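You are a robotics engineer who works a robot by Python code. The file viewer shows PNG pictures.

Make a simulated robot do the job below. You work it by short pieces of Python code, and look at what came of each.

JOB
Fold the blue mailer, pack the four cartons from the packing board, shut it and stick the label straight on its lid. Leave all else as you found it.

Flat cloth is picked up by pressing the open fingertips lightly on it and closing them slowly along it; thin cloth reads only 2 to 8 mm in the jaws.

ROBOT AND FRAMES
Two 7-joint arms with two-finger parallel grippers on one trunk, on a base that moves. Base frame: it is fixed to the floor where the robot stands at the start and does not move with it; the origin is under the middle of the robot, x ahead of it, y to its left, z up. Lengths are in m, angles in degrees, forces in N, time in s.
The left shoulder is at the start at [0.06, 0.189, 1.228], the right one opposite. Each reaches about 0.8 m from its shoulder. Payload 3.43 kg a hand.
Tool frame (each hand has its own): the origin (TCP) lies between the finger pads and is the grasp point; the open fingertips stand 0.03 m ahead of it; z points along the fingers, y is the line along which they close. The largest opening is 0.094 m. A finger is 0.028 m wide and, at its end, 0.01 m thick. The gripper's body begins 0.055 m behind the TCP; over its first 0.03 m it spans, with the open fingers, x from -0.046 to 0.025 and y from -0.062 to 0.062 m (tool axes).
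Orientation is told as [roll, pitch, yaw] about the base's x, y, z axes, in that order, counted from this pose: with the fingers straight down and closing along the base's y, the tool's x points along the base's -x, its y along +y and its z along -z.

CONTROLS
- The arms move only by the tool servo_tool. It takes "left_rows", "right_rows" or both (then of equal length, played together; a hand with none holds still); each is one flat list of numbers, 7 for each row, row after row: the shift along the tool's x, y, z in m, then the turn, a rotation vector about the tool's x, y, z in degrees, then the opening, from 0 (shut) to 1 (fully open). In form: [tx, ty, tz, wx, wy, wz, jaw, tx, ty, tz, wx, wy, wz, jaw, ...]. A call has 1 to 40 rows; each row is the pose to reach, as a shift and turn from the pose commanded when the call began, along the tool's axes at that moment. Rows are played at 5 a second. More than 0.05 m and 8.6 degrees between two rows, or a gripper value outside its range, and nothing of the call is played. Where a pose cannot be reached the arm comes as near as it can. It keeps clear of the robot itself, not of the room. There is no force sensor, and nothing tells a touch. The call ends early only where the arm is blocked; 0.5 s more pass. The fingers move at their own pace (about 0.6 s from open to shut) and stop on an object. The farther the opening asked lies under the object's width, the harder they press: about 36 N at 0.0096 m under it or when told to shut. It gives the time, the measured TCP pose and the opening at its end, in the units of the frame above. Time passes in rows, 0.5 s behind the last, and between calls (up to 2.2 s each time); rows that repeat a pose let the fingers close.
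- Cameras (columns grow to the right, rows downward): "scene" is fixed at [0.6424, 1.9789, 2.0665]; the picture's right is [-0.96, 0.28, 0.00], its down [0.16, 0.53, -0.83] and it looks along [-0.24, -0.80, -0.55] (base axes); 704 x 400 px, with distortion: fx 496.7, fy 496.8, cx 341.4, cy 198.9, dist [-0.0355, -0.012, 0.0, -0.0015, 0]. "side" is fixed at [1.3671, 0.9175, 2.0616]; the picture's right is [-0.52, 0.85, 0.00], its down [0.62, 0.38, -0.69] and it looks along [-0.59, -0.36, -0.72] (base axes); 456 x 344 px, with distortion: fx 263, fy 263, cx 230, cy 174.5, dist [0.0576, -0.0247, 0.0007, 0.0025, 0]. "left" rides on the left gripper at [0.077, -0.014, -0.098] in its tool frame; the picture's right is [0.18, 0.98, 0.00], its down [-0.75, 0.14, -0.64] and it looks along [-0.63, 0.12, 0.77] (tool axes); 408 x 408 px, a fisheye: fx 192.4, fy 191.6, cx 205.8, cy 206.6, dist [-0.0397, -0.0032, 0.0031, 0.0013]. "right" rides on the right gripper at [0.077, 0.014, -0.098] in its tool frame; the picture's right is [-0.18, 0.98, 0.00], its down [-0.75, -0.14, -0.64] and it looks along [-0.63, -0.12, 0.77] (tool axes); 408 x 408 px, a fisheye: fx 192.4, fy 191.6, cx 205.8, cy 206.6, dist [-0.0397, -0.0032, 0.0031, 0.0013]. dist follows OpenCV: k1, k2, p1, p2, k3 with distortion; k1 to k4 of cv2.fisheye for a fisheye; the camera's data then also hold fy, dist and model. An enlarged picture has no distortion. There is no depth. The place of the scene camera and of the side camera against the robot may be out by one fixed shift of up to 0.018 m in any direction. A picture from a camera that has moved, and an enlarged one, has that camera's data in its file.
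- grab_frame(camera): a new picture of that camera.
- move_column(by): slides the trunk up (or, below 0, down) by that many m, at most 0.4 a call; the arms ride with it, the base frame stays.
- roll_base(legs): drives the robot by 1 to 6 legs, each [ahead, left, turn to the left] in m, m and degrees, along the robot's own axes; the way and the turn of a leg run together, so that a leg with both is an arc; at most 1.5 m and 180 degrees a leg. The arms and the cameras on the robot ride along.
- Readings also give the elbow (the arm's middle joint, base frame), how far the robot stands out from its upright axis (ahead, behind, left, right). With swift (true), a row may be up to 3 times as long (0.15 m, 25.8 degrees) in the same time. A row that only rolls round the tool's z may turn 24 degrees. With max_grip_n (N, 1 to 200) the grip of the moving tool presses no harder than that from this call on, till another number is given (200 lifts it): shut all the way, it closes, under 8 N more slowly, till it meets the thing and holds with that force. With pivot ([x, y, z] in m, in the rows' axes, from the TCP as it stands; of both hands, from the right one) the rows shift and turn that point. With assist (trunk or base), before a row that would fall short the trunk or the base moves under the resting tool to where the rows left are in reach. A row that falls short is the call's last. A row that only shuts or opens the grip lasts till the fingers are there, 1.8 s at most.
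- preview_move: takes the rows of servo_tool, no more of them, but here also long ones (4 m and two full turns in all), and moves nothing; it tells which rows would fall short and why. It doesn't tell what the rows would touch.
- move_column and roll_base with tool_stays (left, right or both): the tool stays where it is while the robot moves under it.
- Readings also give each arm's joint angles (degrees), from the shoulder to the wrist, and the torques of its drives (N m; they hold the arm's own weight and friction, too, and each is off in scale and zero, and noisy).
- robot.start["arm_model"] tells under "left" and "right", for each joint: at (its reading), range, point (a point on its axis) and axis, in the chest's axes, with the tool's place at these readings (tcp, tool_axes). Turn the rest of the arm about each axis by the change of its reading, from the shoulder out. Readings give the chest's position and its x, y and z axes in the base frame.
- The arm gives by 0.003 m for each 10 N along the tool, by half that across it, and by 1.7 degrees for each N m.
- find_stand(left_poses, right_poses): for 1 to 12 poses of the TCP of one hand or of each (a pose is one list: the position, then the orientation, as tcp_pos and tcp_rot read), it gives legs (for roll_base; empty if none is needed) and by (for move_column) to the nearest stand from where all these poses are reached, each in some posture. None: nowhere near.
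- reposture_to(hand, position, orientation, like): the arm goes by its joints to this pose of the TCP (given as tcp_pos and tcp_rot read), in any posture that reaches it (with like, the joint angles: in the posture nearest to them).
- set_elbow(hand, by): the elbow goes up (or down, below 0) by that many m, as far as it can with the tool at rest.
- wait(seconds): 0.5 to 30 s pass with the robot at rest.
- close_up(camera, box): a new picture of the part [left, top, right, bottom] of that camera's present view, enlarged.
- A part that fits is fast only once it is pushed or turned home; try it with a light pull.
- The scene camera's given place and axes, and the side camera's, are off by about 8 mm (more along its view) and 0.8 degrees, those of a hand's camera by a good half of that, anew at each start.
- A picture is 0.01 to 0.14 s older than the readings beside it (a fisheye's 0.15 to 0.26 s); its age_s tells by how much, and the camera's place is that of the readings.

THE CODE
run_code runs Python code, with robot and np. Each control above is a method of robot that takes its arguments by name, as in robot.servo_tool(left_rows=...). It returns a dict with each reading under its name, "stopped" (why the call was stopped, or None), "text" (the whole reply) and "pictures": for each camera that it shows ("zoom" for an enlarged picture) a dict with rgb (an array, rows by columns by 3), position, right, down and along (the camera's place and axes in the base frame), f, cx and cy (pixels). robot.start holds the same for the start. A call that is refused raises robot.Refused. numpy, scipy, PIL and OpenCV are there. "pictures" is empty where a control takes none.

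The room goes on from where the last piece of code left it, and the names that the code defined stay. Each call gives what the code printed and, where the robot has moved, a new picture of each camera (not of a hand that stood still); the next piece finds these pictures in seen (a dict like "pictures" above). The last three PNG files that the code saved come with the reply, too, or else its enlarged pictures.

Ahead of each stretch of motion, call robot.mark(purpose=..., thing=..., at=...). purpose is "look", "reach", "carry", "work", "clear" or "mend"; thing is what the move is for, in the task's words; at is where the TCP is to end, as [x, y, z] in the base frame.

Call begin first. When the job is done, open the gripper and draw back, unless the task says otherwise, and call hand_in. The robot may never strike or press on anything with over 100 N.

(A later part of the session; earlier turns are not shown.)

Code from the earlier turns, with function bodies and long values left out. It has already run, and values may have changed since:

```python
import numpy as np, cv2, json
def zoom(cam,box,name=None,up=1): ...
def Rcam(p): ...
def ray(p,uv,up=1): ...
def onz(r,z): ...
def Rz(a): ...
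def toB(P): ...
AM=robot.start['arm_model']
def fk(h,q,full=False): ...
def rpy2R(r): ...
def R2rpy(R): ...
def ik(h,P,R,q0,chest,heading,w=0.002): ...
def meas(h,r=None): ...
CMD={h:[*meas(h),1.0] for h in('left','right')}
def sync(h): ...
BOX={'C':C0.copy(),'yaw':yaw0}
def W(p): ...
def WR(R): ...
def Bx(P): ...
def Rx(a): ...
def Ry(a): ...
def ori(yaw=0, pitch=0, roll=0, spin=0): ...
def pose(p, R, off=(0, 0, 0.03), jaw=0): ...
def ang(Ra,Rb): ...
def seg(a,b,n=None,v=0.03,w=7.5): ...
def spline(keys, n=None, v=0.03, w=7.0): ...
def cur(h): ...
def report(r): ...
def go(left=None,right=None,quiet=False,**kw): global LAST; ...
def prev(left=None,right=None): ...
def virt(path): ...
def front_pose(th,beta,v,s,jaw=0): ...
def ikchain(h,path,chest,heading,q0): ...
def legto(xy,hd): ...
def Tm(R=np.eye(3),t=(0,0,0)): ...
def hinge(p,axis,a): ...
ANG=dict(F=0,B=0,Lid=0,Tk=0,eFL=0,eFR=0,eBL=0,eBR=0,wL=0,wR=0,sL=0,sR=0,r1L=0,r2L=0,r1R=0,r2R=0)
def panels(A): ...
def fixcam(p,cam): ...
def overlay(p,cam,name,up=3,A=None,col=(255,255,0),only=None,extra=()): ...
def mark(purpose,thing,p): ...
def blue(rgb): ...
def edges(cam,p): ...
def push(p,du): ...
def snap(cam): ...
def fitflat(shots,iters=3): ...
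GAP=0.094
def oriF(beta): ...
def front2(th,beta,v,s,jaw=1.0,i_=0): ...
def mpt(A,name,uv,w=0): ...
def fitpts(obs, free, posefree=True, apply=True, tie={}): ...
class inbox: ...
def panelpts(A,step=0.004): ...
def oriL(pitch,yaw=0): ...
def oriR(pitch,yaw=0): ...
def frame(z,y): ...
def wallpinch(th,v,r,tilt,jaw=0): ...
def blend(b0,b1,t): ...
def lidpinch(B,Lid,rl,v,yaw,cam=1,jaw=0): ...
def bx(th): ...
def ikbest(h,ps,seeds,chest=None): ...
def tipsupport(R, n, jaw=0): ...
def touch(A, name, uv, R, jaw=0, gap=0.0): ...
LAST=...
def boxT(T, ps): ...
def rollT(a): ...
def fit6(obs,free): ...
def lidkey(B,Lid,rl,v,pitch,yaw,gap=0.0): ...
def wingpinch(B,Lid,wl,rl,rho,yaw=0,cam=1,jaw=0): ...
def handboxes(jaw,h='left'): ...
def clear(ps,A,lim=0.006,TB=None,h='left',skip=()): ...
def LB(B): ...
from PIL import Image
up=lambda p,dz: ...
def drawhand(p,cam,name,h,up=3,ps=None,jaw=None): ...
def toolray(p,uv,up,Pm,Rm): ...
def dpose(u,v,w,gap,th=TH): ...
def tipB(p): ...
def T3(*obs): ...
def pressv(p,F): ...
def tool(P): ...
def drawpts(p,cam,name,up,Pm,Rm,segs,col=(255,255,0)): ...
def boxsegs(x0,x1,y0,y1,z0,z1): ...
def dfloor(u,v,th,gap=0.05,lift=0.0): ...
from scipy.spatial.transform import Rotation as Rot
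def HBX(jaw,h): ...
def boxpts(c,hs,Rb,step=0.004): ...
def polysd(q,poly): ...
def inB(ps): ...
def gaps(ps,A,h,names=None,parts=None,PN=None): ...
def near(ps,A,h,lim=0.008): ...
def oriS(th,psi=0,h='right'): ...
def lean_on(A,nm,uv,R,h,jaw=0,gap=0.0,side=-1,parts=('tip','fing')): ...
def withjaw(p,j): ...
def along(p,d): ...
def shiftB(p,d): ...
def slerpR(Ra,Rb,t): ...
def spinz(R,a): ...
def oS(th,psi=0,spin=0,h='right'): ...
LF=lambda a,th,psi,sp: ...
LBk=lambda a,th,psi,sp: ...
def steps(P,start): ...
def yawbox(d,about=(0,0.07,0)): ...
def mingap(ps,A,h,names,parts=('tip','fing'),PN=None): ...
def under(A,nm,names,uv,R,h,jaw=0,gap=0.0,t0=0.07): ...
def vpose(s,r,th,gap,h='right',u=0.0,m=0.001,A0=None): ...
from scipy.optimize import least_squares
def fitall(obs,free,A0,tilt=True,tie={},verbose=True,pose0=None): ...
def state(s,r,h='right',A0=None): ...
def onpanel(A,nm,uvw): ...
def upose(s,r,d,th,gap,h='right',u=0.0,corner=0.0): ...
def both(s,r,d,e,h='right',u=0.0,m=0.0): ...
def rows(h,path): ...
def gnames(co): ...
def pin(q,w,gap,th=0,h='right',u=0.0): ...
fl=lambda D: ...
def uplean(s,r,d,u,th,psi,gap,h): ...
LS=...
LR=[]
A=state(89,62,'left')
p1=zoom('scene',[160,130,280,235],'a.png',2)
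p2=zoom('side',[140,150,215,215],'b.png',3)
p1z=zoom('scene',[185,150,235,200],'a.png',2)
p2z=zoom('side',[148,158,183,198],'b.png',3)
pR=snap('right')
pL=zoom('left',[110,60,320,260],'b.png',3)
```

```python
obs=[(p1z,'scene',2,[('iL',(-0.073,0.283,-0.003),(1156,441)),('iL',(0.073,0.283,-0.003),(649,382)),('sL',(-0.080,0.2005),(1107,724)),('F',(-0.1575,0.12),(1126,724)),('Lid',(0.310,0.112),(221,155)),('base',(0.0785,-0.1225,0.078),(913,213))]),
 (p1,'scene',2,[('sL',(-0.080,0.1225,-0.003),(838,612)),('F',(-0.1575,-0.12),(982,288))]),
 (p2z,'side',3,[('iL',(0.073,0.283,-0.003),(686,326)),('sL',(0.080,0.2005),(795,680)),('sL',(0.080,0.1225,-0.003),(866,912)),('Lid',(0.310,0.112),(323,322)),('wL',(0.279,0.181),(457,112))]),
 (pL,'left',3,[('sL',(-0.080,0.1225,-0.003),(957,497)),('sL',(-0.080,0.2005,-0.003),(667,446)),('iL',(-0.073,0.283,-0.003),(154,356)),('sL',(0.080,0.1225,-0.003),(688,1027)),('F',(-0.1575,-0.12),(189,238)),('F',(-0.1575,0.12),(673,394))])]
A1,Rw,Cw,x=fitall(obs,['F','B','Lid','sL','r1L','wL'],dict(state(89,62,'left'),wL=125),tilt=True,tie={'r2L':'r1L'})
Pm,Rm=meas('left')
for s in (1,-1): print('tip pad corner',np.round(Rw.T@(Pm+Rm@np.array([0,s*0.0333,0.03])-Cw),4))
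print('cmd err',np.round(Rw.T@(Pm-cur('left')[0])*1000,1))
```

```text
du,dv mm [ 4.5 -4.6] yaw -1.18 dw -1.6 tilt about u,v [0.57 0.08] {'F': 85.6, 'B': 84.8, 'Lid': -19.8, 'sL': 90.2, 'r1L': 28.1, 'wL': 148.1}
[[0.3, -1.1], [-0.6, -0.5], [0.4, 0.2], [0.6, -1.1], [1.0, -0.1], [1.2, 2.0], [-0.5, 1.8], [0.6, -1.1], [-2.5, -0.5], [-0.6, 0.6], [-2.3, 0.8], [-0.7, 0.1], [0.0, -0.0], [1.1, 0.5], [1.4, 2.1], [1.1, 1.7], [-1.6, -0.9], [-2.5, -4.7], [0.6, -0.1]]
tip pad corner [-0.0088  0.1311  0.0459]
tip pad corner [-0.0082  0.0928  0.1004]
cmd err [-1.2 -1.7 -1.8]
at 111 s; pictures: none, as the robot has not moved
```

```python
BOX['C']=np.array([Cw[0],Cw[1],0.8638]); BOX['yaw']+=x[2]
ANG.update(F=85.5,B=85,Lid=-19.8,wL=74,eFL=90,eBL=90)
CMD['left']=(*meas('left'),cur('left')[2])
P=[]; uu=-0.007
for a,m in (((90,72,0.039,0.032),0.004),((90,86,0.042,0.035),0.002),((90,100,0.044,0.039),0.0015),((90,113,0.047,0.043),0.0015),((90,126,0.051,0.048),0.0015),((90,138,0.055,0.054),0.0015),((90,149,0.061,0.061),0.002),((90,158,0.068,0.067),0.002),((90,164,0.070,0.068),0.0025)):
    ps,A,th,gap=both(*a,'left',u=uu,m=m); P.append(ps); print(a,round(th,1),round(gap,4),tipB(ps),fl({k:v for k,v in near(ps,A,'left',0.012).items() if k[0] in 'wLFBb'}))
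P+=[pin(q,w,g,th,'left',uu) for q,w,g,th in ((0.1180,0.0105,0.026,3),(0.1230,0.012,0.019,-2),(0.1250,0.013,0.013,-3),(0.1225,0.0125,0.006,-2),(0.1200,0.011,0.0,-0.5))]
print(steps(P,cur('left')),prev(left=P))
mark('work','left inner wall of the mailer',P[-1])
r=go(left=P)
p1=zoom('scene',[190,160,260,215],'a.png',2)
p2=zoom('side',[145,140,205,200],'b.png',3)
pL=zoom('left',[110,40,300,230],'c.png',3)
```

```text
(90, 72, 0.039, 0.032) 47.8 0.0685 [-0.007   0.105   0.0699] {}
(90, 86, 0.042, 0.035) 41.6 0.0665 [-0.007   0.1011  0.0636] {}
(90, 100, 0.044, 0.039) 35.7 0.0635 [-0.007   0.0997  0.056 ] {}
(90, 113, 0.047, 0.043) 29.5 0.0601 [-0.007   0.0994  0.0483] {}
(90, 126, 0.051, 0.048) 23.5 0.0556 [-0.007   0.1     0.0396] {}
(90, 138, 0.055, 0.054) 19.3 0.0498 [-0.007   0.102   0.0307] {}
(90, 149, 0.061, 0.061) 14.8 0.0439 [-0.007   0.1048  0.0211] {}
(90, 158, 0.068, 0.067) 8.9 0.0372 [-0.007   0.1076  0.0124] {'base/tip': 10.1}
(90, 164, 0.07, 0.068) 3.7 0.0312 [-0.007   0.1109  0.0095] {'base/tip': 9.4}
(np.float64(0.008941695788256111), np.float64(6.5041459706672535)) every row is in reach
left tip(B) [-0.0055  0.1202  0.0151] err mm [1.3 0.3 4.1] deg 0.7 gap 0.0127 q [-12.9, 33.1, 35.6, 111.1, -91.1, 0.5, 107.9] tq [-3.8, -6.23, -3.23, 0.38, 0.14, -1.88, -0.21]
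right tip(B) [-0.0016 -0.1194  0.0003] err mm [-0.6 -1.2  0.2] deg 0.3 gap 0.0132 q [-14.9, 45.1, 21.3, 113.4, -77.5, 0.6, 88.1] tq [-2.04, -12.31, -6.77, -0.3, -0.25, -0.98, -0.2]
t 114.5 stopped None chest [0.2899, 0.2319, 1.2253] [0.2877, 0.2308, -32.0]
at 114 s; pictures: scene, left, side, a.png, b.png, c.png
```

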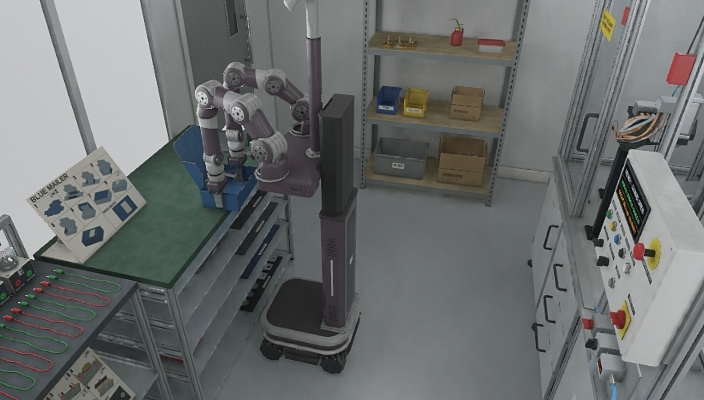

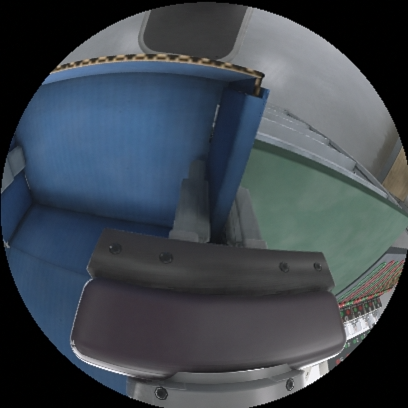

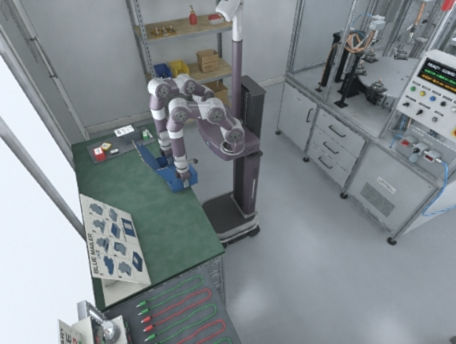

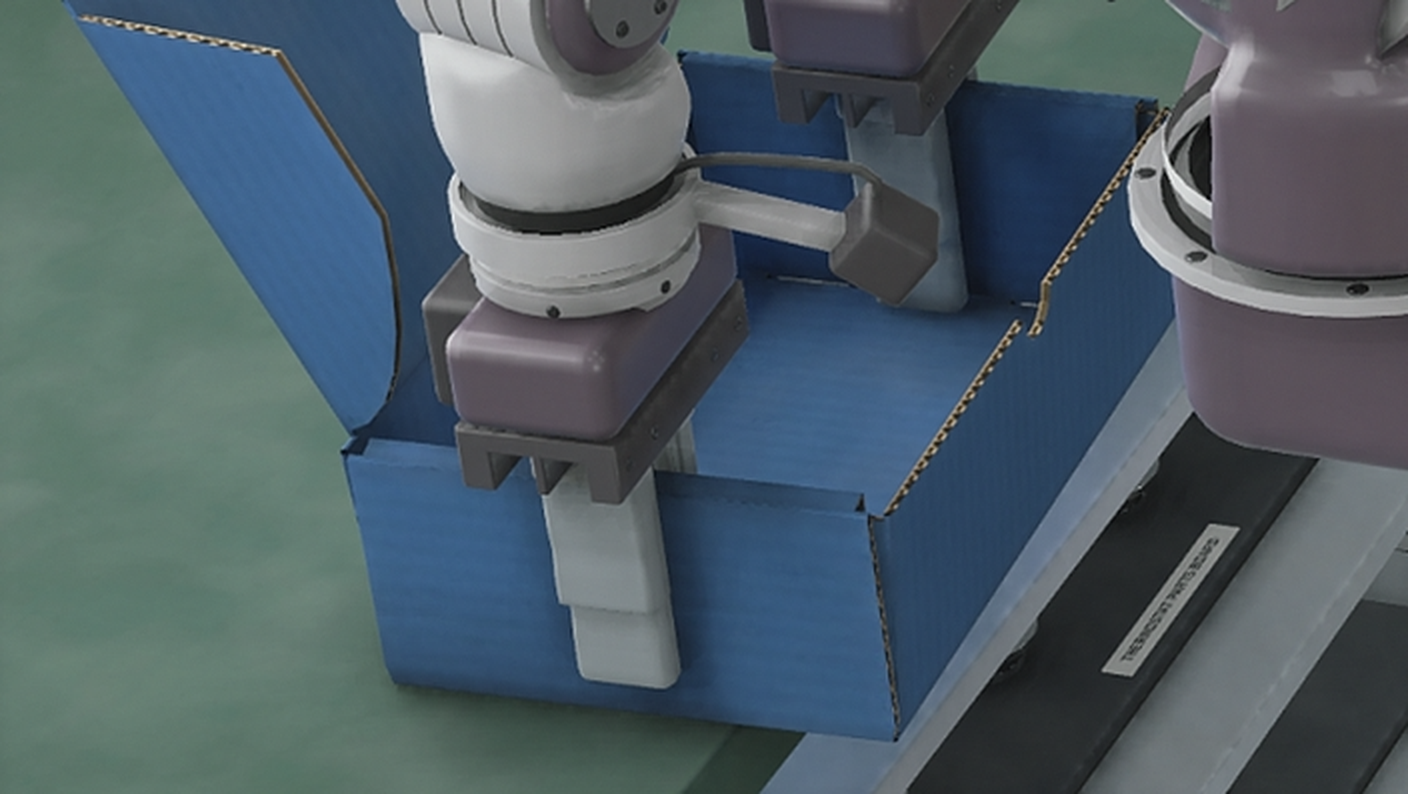

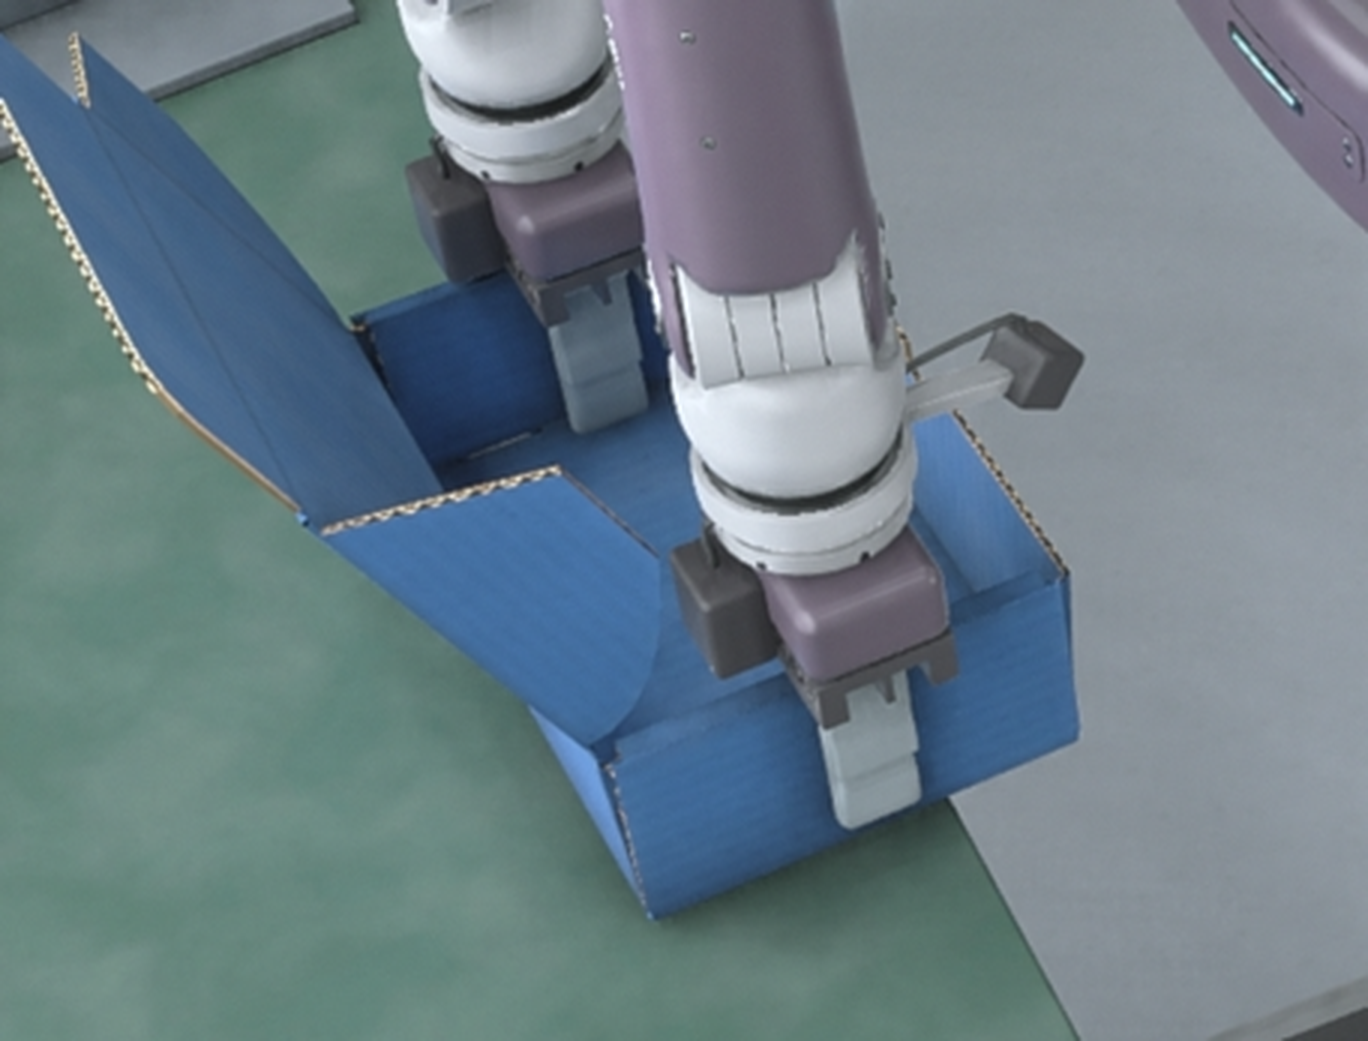

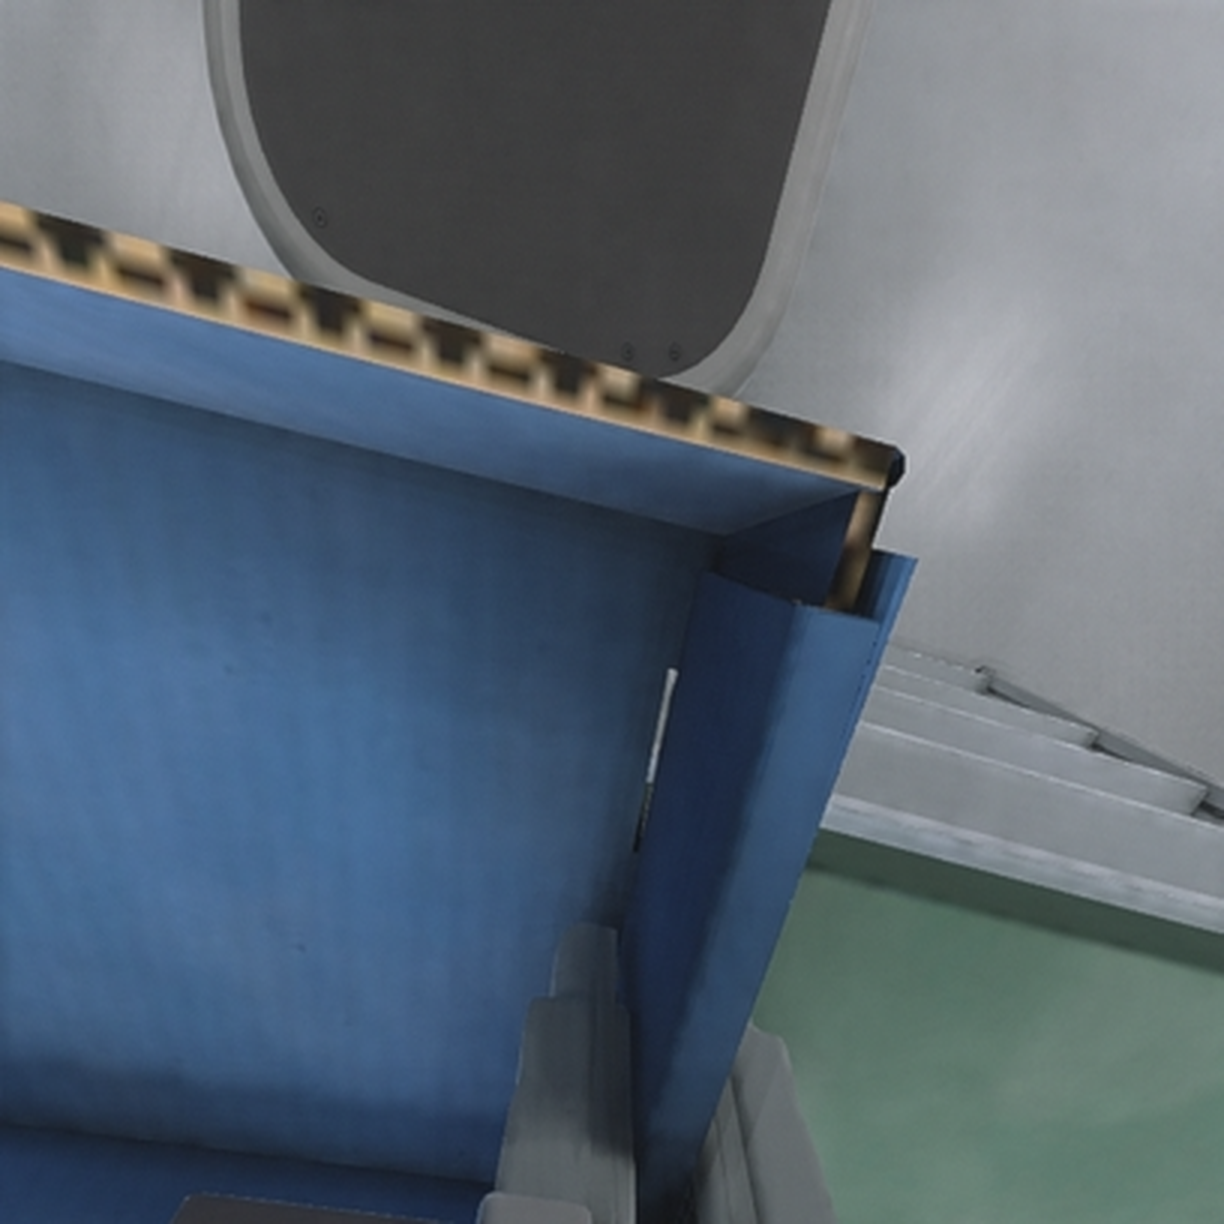

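```python
p1=zoom('scene',[224,186,244,202],'a.png',2)
p2=zoom('side',[168,170,200,190],'b.png',3)
pL=zoom('left',[195,70,275,150],'c.png',3)
print(LAST['text'][-200:])
```

```text
g: [0.2877, 0.2308, -32.0]
stands out: [0.416, 0.265, 0.268, 0.269]
chest position: [0.2899, 0.2319, 1.2253]
chest axes: [[0.8484, -0.5294, -0.0012], [0.5294, 0.8484, -0.0003], [0.0011, -0.0004, 1.0]]
at 114 s; pictures: a.png, b.png, c.png
```

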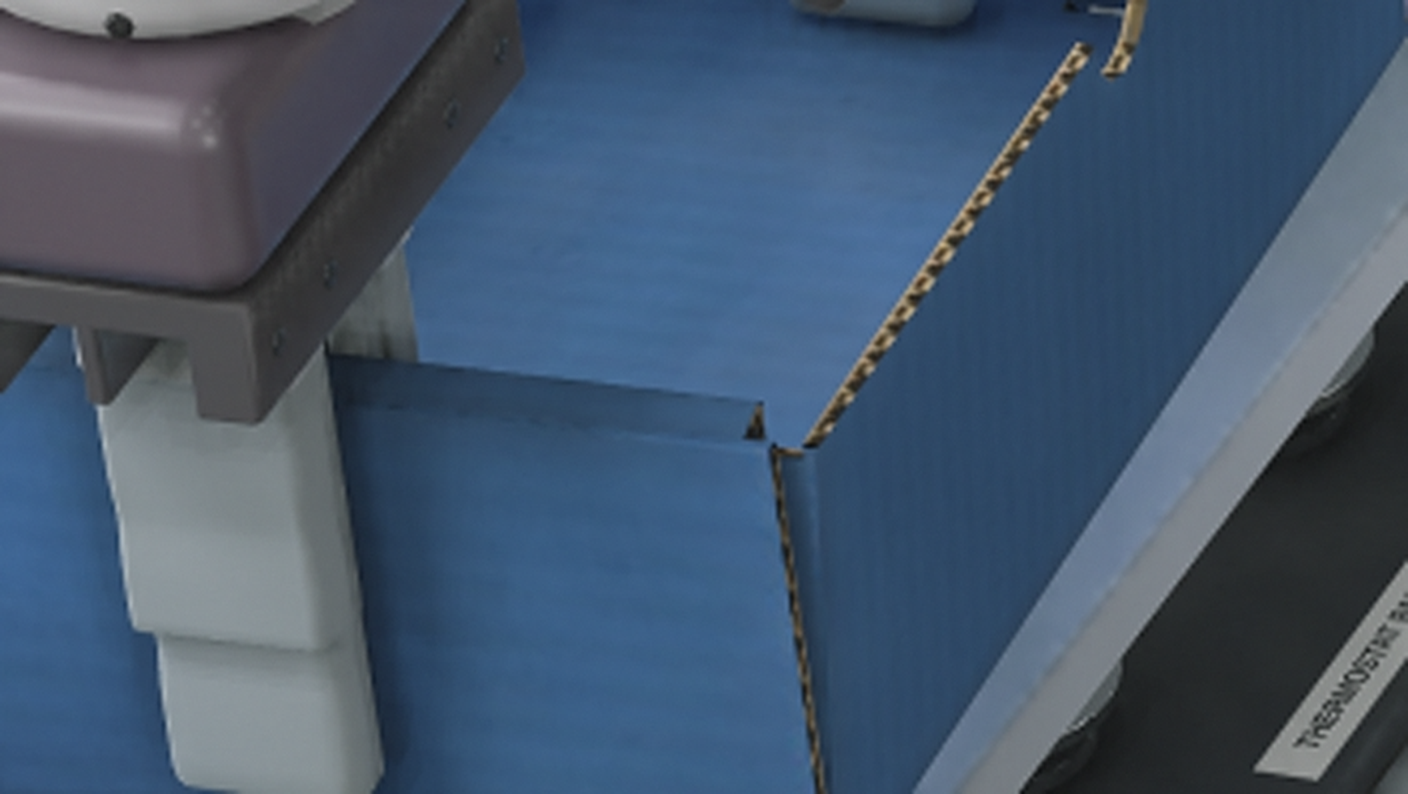

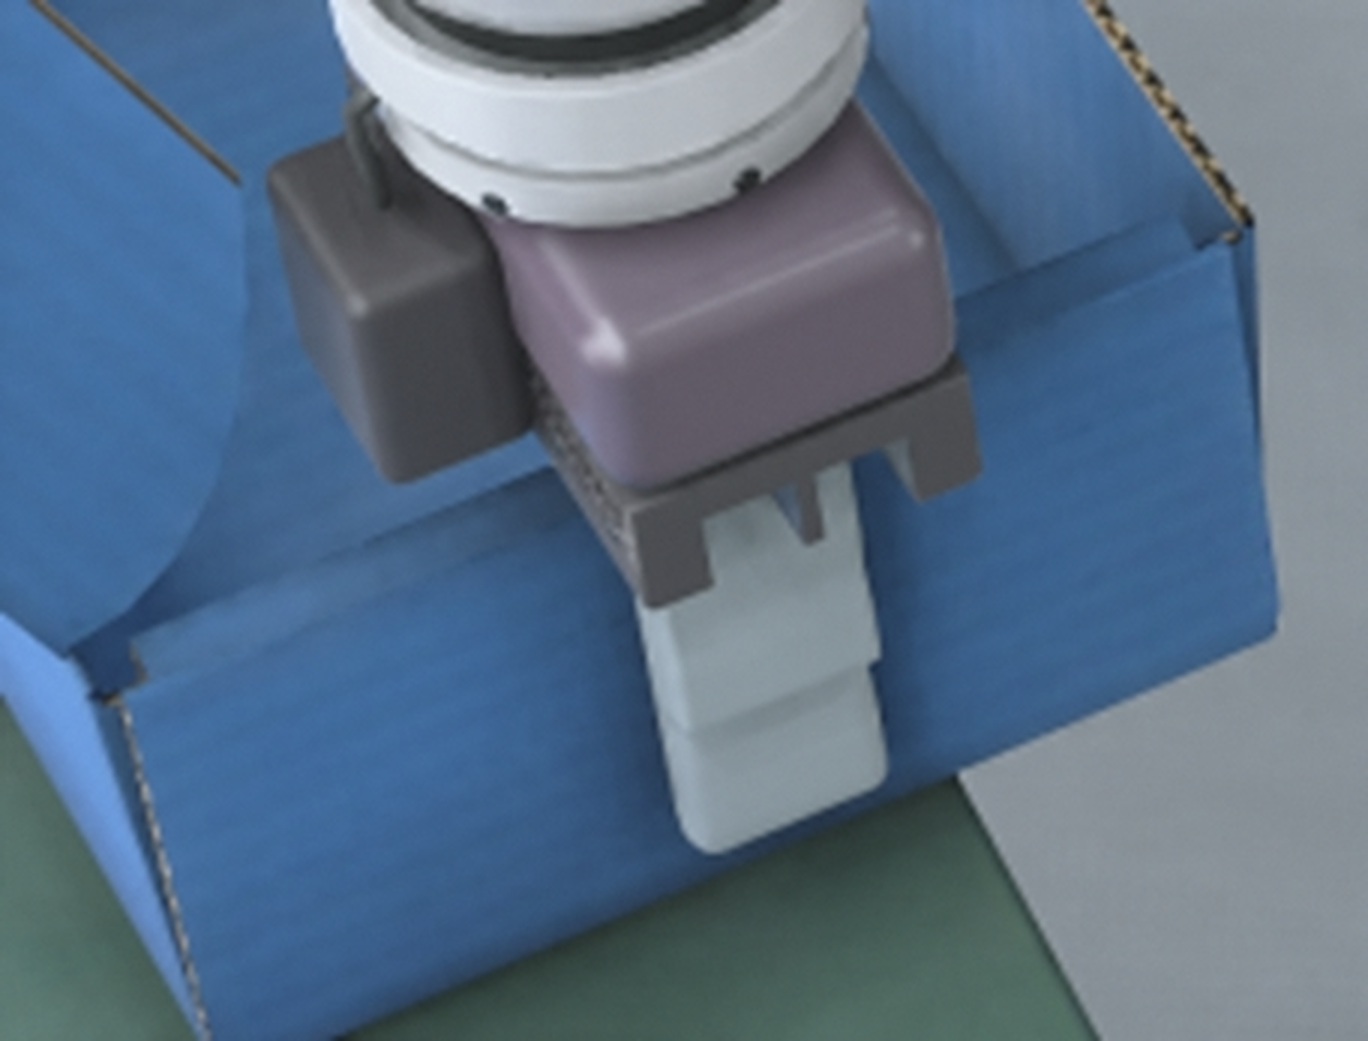

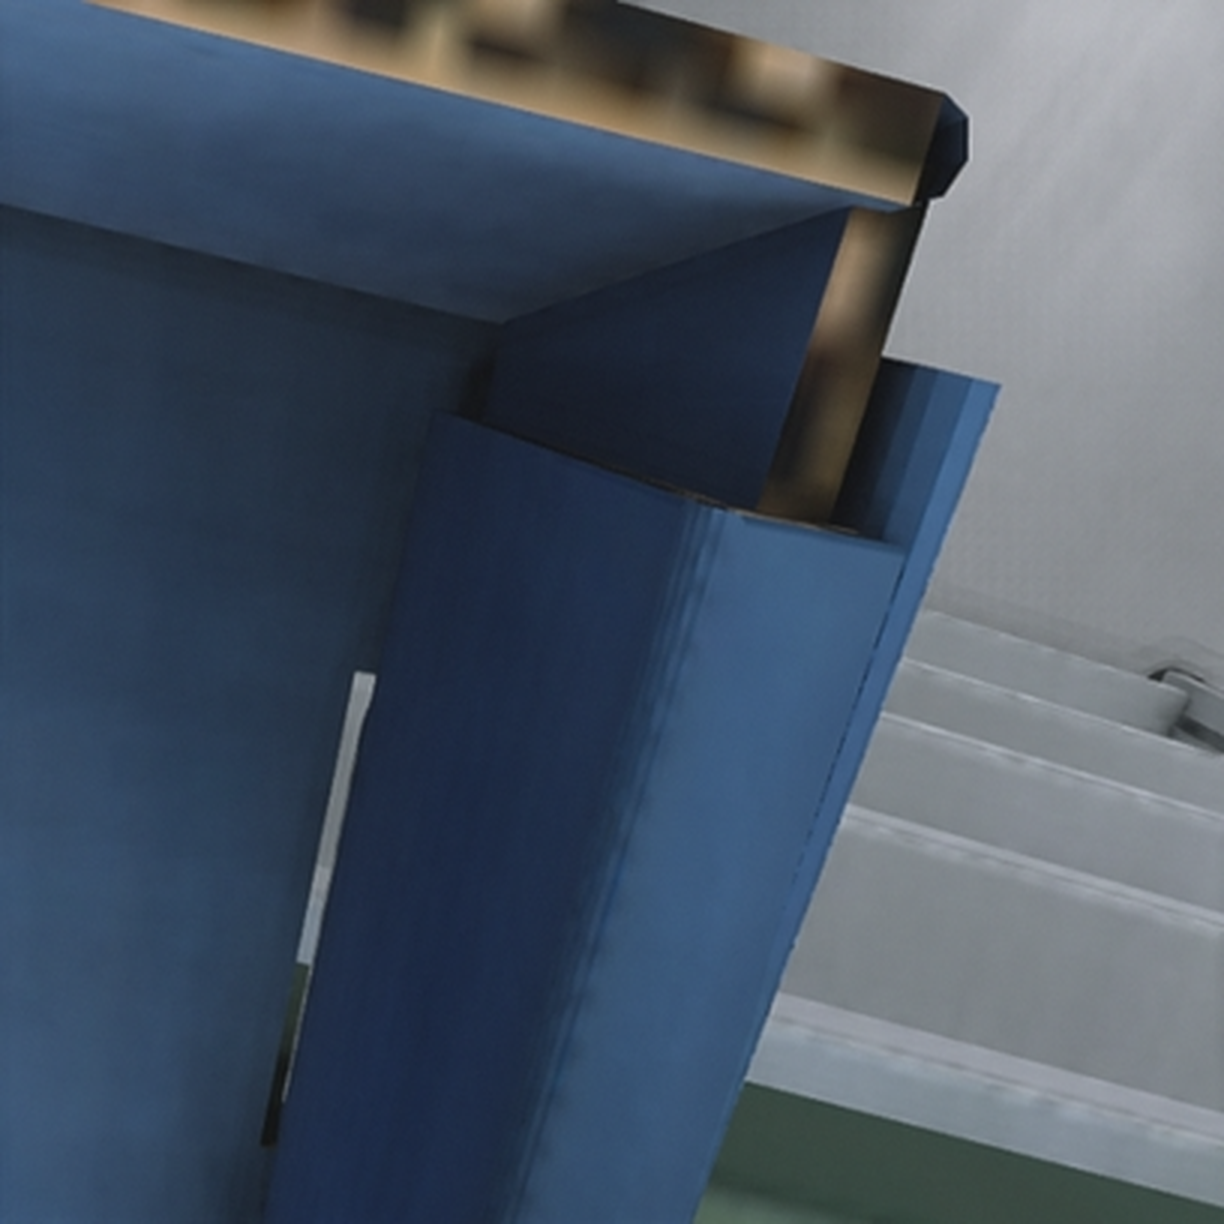

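```python
pk1=zoom('side',[92,130,137,164],'a.png',3)
pk2=zoom('side',[116,116,168,150],'b.png',3)
pk3=zoom('scene',[190,112,260,152],'c.png',2)
```

```text
at 114 s; pictures: a.png, b.png, c.png
```

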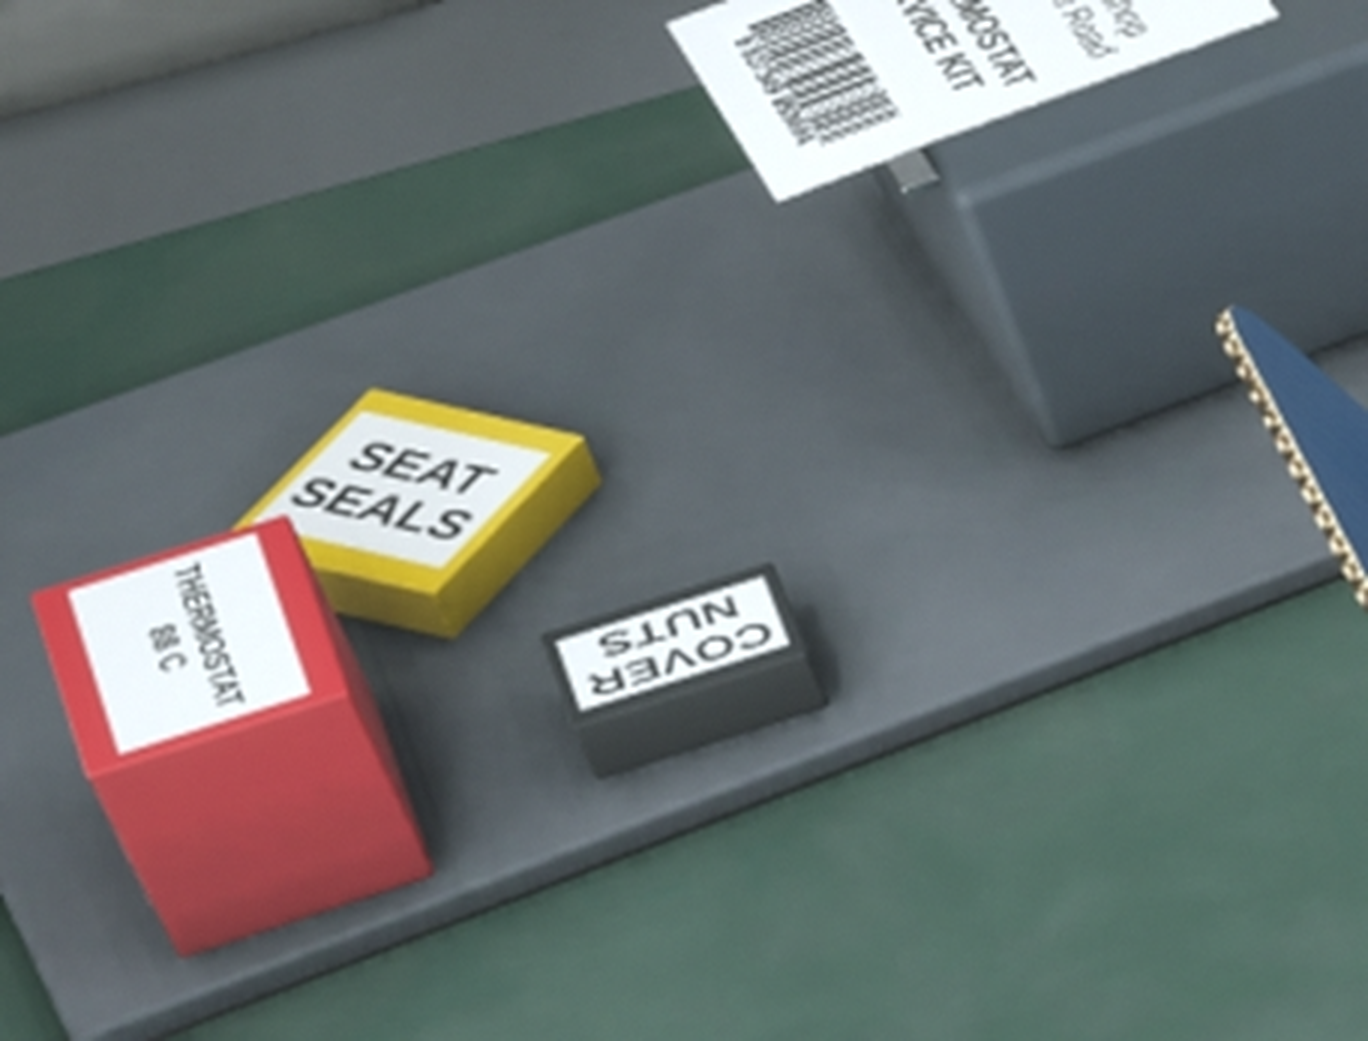

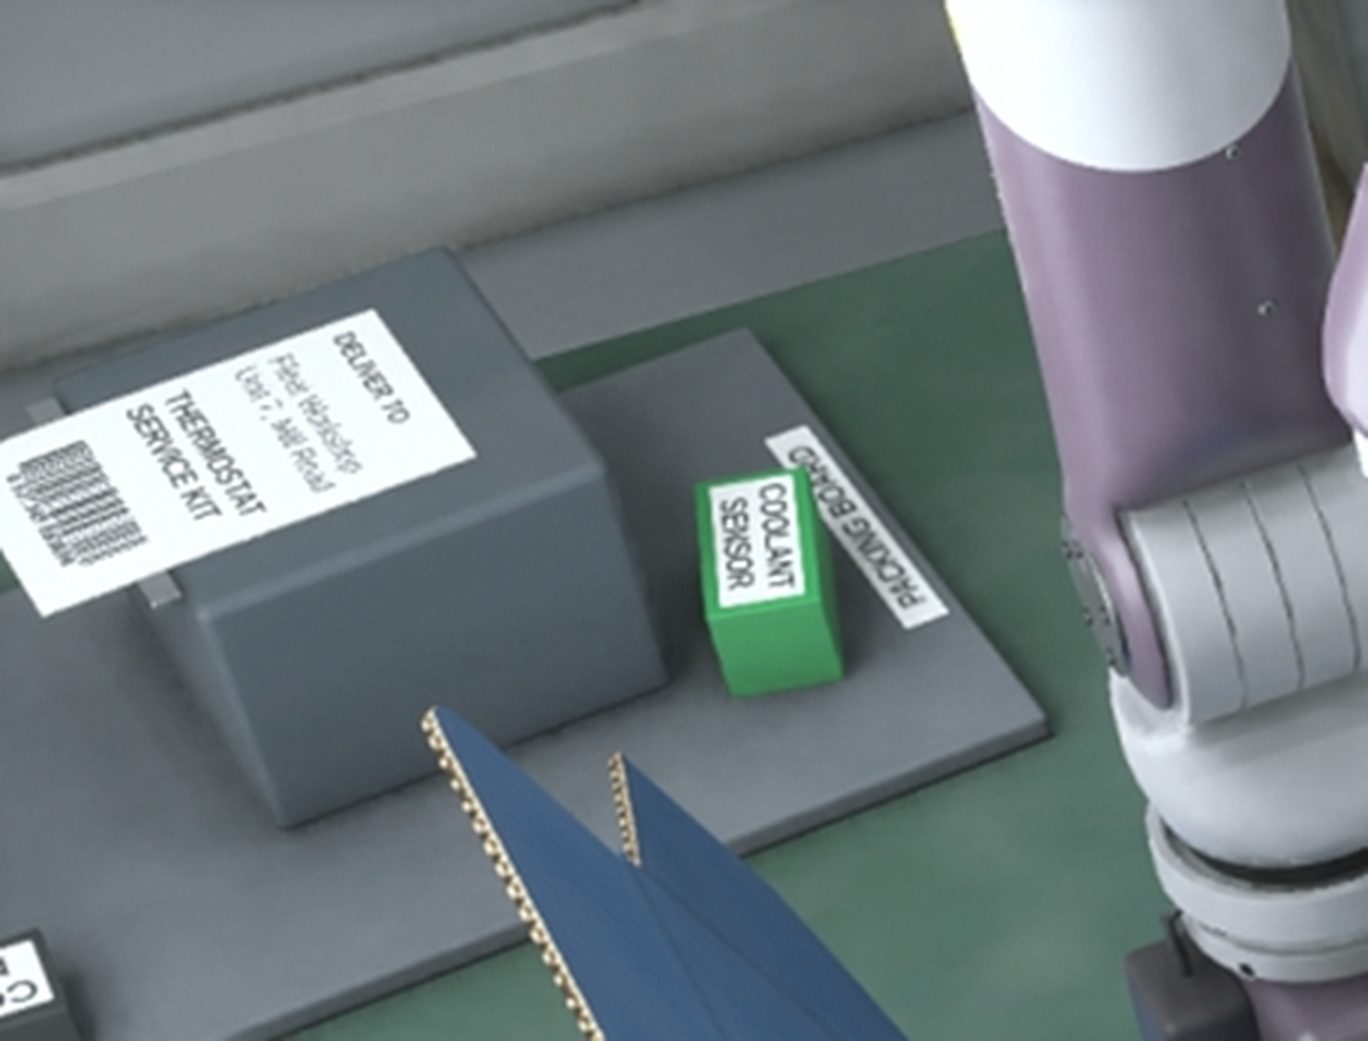

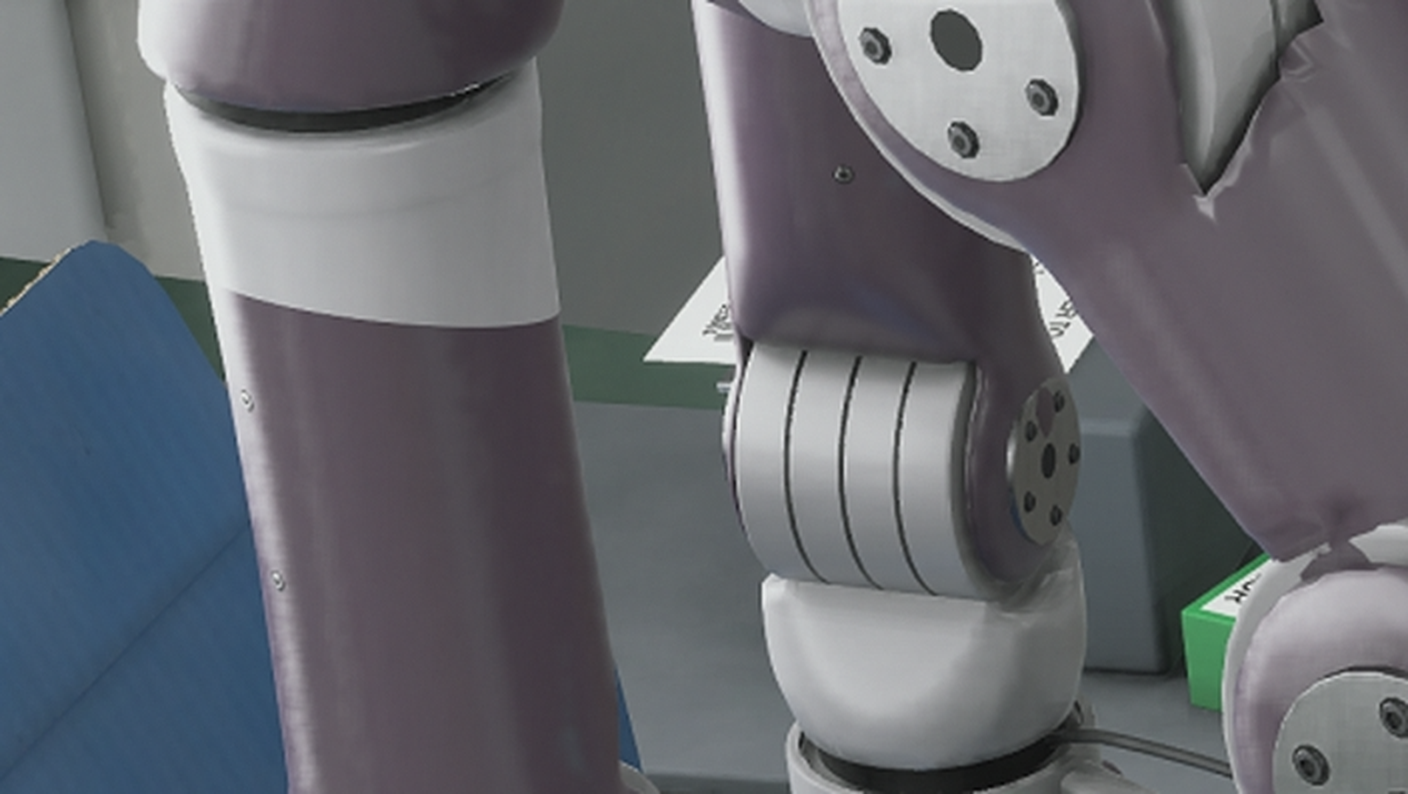

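```python
f1=fixcam(pk1,'side'); f2=fixcam(pk2,'side'); f3=fixcam(pk3,'scene')
P_,e=T3((f2,(733,696),3),(f3,(1192,707),2)); print('green bottom',np.round(P_,4),e)
P_,e=T3((f2,(710,616),3),(f3,(1183,610),2)); print('green top',np.round(P_,4),e)
P_,e=T3((f2,(287,828),3),(f3,(1168,672),2)); 
P_,e=T3((f2,(669,680),3),(f3,(1170,670),2)); print('disp near-left bottom',np.round(P_,4),e)
P_,e=T3((f2,(45,616),3),(f3,(643,360),2)); print('label FL',np.round(P_,4),e)
ZB=0.868
def fitcarton(obs,x0,zb=None):
    zb=zb or ZB
    def res(x):
        o_=[]
        for p,up_,L in obs:
            for (a,b,c),px in L:
                P=np.array([x[0],x[1],zb])+Rot.from_euler('z',x[2],degrees=True).apply([a*x[3]/2,b*x[4]/2,c*x[5]])
                o,d=ray(p,px,up_); d=d/np.linalg.norm(d); o_+=list(np.cross(P-o,d)*1000)
        return o_
    s=least_squares(res,x0,x_scale=[.001,.001,1,.001,.001,.001]); print(np.round(s.x,4),'rms',np.round(np.sqrt(np.mean(np.square(s.fun))),2)); return s.x
# carton axes: a along about the bench normal (away +), b to the left (+)
CT={}
CT['red']=fitcarton([(f1,3,[((1,-1,1),(32,594)),((-1,-1,1),(289,517)),((-1,1,1),(347,696)),((1,1,1),(91,778)),((1,1,0),(184,956)),((-1,1,0),(433,874))])],[0.726,-0.464,-29,.05,.06,.05])
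CT['black']=fitcarton([(f1,3,[((1,-1,1),(542,637)),((-1,-1,1),(773,563)),((-1,1,1),(804,650)),((1,1,1),(574,723)),((1,1,0),(600,777)),((-1,1,0),(829,703))])],[0.65,-0.42,-30,.048,.03,.015])
CT['yellow']=fitcarton([(f1,3,[((-1,-1,1),(373,388)),((-1,1,1),(582,435)),((1,1,1),(437,592)),((1,1,0),(456,639)),((-1,1,0),(602,481))])],[0.65,-0.5,10,.05,.05,.013])
CT['green']=fitcarton([(f2,3,[((1,-1,1),(695,484)),((-1,-1,1),(804,465)),((-1,1,1),(821,596)),((1,1,1),(710,616)),((1,1,0),(733,697)),((-1,1,0),(845,677))])],[0.43,-0.36,-40,.028,.055,.03])
CT['disp']=fitcarton([(f2,3,[((1,-1,1),(52,385)),((-1,-1,1),(445,245)),((-1,1,1),(604,464)),((1,1,1),(205,614)),((1,1,0),(285,830)),((-1,1,0),(670,682))])],[0.5,-0.45,-25,.11,.11,.07])
RB0=np.array([0.2877,0.2308]); 
def inrobot(xy,base=RB0,hd=-32): return Rot.from_euler('z',-hd,degrees=True).apply([xy[0]-base[0],xy[1]-base[1],0])[:2]
for k,v in CT.items(): print(k,np.round(inrobot(v),3),'box frame',np.round(Bx(np.array([v[0],v[1],ZB])),3))
print('box',np.round(inrobot(BOX['C']),3),BOX['yaw'])
for nm,px in (('board near-left',(1047,722)),('board near-right',(748,328))): print(nm,np.round(inrobot(onz(ray(f2,px,3),ZB)),3))
print('board far-left',np.round(inrobot(onz(ray(f1,(75,1041),3),ZB)),3))
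```

```text
green bottom [ 0.4534 -0.354   0.8702] [np.float64(0.0004988417214484303), np.float64(0.0004988417214482373)]
green top [ 0.4532 -0.3533  0.8982] [np.float64(0.00019885410186952385), np.float64(0.0001988541018696698)]
disp near-left bottom [ 0.4568 -0.3737  0.8709] [np.float64(0.00044149003558661086), np.float64(0.000441490035586552)]
label FL [ 0.5776 -0.4449  0.9453] [np.float64(4.7118252542911745e-05), np.float64(4.71182525430272e-05)]
[  0.7273  -0.4689 -29.4103   0.0517   0.0652   0.0515] rms 0.2
[  0.6521  -0.423  -29.6662   0.0491   0.0319   0.0159] rms 0.15
[ 0.6465 -0.5164 14.5016  0.0551  0.0544  0.0136] rms 0.12
[  0.421   -0.3684 -42.1155   0.0289   0.0584   0.0273] rms 0.09
[  0.4802  -0.4493 -23.9299   0.1062   0.1155   0.0719] rms 0.26
red [ 0.744 -0.36 ] box frame [ 0.368 -0.394  0.004]
black [ 0.655 -0.361] box frame [ 0.28  -0.389  0.004]
yellow [ 0.7   -0.444] box frame [ 0.319 -0.474  0.004]
green [ 0.431 -0.438] box frame [ 0.05  -0.451  0.004]
disp [ 0.524 -0.475] box frame [ 0.141 -0.494  0.004]
box [0.352 0.01 ] -28.433985632053695
board near-left [ 0.378 -0.364]
board near-right [ 0.406 -0.571]
board far-left [ 0.792 -0.31 ]
at 114 s; pictures: none, as the robot has not moved
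```

```python
ZB=0.870
CT['red']=fitcarton([(f1,3,[((1,-1,1),(32,594)),((-1,-1,1),(289,517)),((-1,1,1),(347,696)),((1,1,1),(91,778)),((1,1,0),(184,956)),((-1,1,0),(433,874))])],CT['red'])
CT['black']=fitcarton([(f1,3,[((1,-1,1),(542,637)),((-1,-1,1),(773,563)),((-1,1,1),(804,650)),((1,1,1),(574,723)),((1,1,0),(600,777)),((-1,1,0),(829,703))])],CT['black'])
CT['yellow']=fitcarton([(f1,3,[((-1,-1,1),(373,388)),((-1,1,1),(582,435)),((1,1,1),(437,592)),((1,1,0),(456,639)),((-1,1,0),(602,481))])],CT['yellow'])
CT['green']=fitcarton([(f2,3,[((1,-1,1),(695,484)),((-1,-1,1),(804,465)),((-1,1,1),(821,596)),((1,1,1),(710,616)),((1,1,0),(733,697)),((-1,1,0),(845,677))])],CT['green'])
CT['disp']=fitcarton([(f2,3,[((1,-1,1),(52,385)),((-1,-1,1),(445,245)),((-1,1,1),(604,464)),((1,1,1),(205,614)),((1,1,0),(285,830)),((-1,1,0),(670,682))])],CT['disp'])
def oriW(yaw,tilt):
    # fingers down, tipped 'tilt' towards the heading 'yaw' (world); camera on the near side
    t=np.radians(tilt); f=np.array([np.cos(np.radians(yaw)),np.sin(np.radians(yaw)),0])
    z=f*np.sin(t)+np.array([0,0,-np.cos(t)]); y=np.array([-f[1],f[0],0]); return np.c_[np.cross(y,z),y,z]
def wpose(tip,R,jaw): return (np.array(tip,float)-R[:,2]*0.03,R,jaw)
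qR=np.array(LAST['right_joint angles']); 
print(ik('right',cur('right')[0],cur('right')[1],qR,np.array(LAST['chest position']),-32.0))
print([ (j['range']) for j in AM['right']['joints']] if 'joints' in AM['right'] else AM['right'].keys())
for da,dl,dz in ((0.03,-0.10,0),(0.03,-0.10,-0.06),(0.03,-0.17,0),(0.03,-0.17,-0.06),(0.0,-0.17,-0.06)):
    ch=np.array(LAST['chest position'])+Rot.from_euler('z',-32,degrees=True).apply([da,dl,dz]); out_=[]
    for nm,yw,zt in (('red',-29.4,0.892),('yellow',-75.5,0.879),('black',-29.7,0.879)):
        for tilt in (0,5,10,15,20,25,30,35,40):
            p=wpose((CT[nm][0],CT[nm][1],zt+0.03),oriW(yw,tilt),0.5); s=ik('right',p[0],p[1],np.array([0,60,5,50,-20,10,30.]),ch,-32.0)
            if s[1]<0.001: out_.append((nm,tilt,np.round(s[0]).tolist())); break
    print(da,dl,dz,out_)
```

```text
[  0.7284  -0.4666 -29.4103   0.0516   0.0651   0.0514] rms 0.2
[  0.6533  -0.4207 -29.6662   0.049    0.0318   0.0158] rms 0.15
[ 0.6477 -0.514  14.5016  0.055   0.0543  0.0136] rms 0.12
[  0.4225  -0.3662 -42.1155   0.0288   0.0583   0.0273] rms 0.09
[  0.4817  -0.447  -23.9299   0.106    0.1153   0.0717] rms 0.26
(array([-15.2341,  46.623 ,  18.94  , 114.3908, -77.29  ,   0.7056,  88.0237]), np.float64(1.917561404093649e-06), np.float64(0.0012539267591277178))
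dict_keys(['at', 'range', 'point', 'axis', 'slides', 'tcp', 'tool_axes'])
0.03 -0.1 0 [('red', 20, [7.0, 84.0, -2.0, 34.0, 5.0, 44.0, -13.0]), ('yellow', 15, [11.0, 85.0, -3.0, 34.0, -10.0, 51.0, 38.0]), ('black', 5, [8.0, 72.0, 5.0, 50.0, 1.0, 48.0, -11.0])]
0.03 -0.1 -0.06 [('red', 20, [7.0, 75.0, -1.0, 39.0, 5.0, 47.0, -13.0]), ('yellow', 15, [11.0, 79.0, -8.0, 44.0, -10.0, 53.0, 37.0]), ('black', 5, [8.0, 64.0, 4.0, 54.0, 1.0, 52.0, -11.0])]
0.03 -0.17 0 [('red', 20, [0.0, 81.0, -1.0, 38.0, 2.0, 42.0, -4.0]), ('yellow', 15, [4.0, 80.0, 1.0, 41.0, -13.0, 48.0, 47.0]), ('black', 5, [0.0, 70.0, 6.0, 52.0, 0.0, 47.0, -3.0])]
0.03 -0.17 -0.06 [('red', 20, [0.0, 73.0, 0.0, 42.0, 1.0, 45.0, -4.0]), ('yellow', 15, [4.0, 71.0, 1.0, 45.0, -12.0, 51.0, 46.0]), ('black', 5, [0.0, 63.0, 5.0, 56.0, 0.0, 51.0, -3.0])]
0.0 -0.17 -0.06 [('red', 25, [1.0, 80.0, -4.0, 34.0, 2.0, 45.0, -4.0]), ('yellow', 20, [3.0, 83.0, -11.0, 41.0, -16.0, 53.0, 49.0]), ('black', 10, [0.0, 66.0, 4.0, 52.0, 1.0, 49.0, -3.0])]
at 114 s; pictures: none, as the robot has not moved
```

```python
import inspect
ANG.update(sL=90,r1L=90,r2L=90)
z1=zoom('scene',[100,80,420,260],'a.png',2)
z2=zoom('side',[80,80,260,260],'b.png',2)
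import types
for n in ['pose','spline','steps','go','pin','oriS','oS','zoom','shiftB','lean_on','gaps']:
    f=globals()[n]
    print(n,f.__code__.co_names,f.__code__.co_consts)
```

```text
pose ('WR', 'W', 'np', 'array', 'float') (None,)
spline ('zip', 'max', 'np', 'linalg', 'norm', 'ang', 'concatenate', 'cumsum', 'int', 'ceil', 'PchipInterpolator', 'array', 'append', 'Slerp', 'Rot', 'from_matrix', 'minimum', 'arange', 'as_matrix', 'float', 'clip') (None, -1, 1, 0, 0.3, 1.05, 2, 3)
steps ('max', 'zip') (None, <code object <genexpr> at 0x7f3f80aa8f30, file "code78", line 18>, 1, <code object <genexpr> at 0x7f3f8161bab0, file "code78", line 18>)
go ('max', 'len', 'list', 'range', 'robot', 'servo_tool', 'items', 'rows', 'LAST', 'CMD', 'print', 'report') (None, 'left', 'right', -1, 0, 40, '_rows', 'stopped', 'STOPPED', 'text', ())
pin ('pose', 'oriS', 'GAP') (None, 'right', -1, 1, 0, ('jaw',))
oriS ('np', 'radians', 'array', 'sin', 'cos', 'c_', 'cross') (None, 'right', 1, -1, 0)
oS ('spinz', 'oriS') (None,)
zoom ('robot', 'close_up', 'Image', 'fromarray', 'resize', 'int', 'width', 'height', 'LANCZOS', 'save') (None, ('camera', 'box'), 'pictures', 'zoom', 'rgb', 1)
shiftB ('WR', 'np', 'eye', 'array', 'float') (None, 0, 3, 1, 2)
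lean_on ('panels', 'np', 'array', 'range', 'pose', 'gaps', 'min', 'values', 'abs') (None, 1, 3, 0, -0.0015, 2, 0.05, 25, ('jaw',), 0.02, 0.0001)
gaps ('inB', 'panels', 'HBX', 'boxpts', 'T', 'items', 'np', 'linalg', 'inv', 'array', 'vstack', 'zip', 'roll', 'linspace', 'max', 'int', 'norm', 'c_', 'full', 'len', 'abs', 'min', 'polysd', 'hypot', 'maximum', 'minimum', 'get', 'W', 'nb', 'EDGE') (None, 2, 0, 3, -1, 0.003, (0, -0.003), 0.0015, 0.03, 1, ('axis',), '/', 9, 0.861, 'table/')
at 114 s; pictures: a.png, b.png
```

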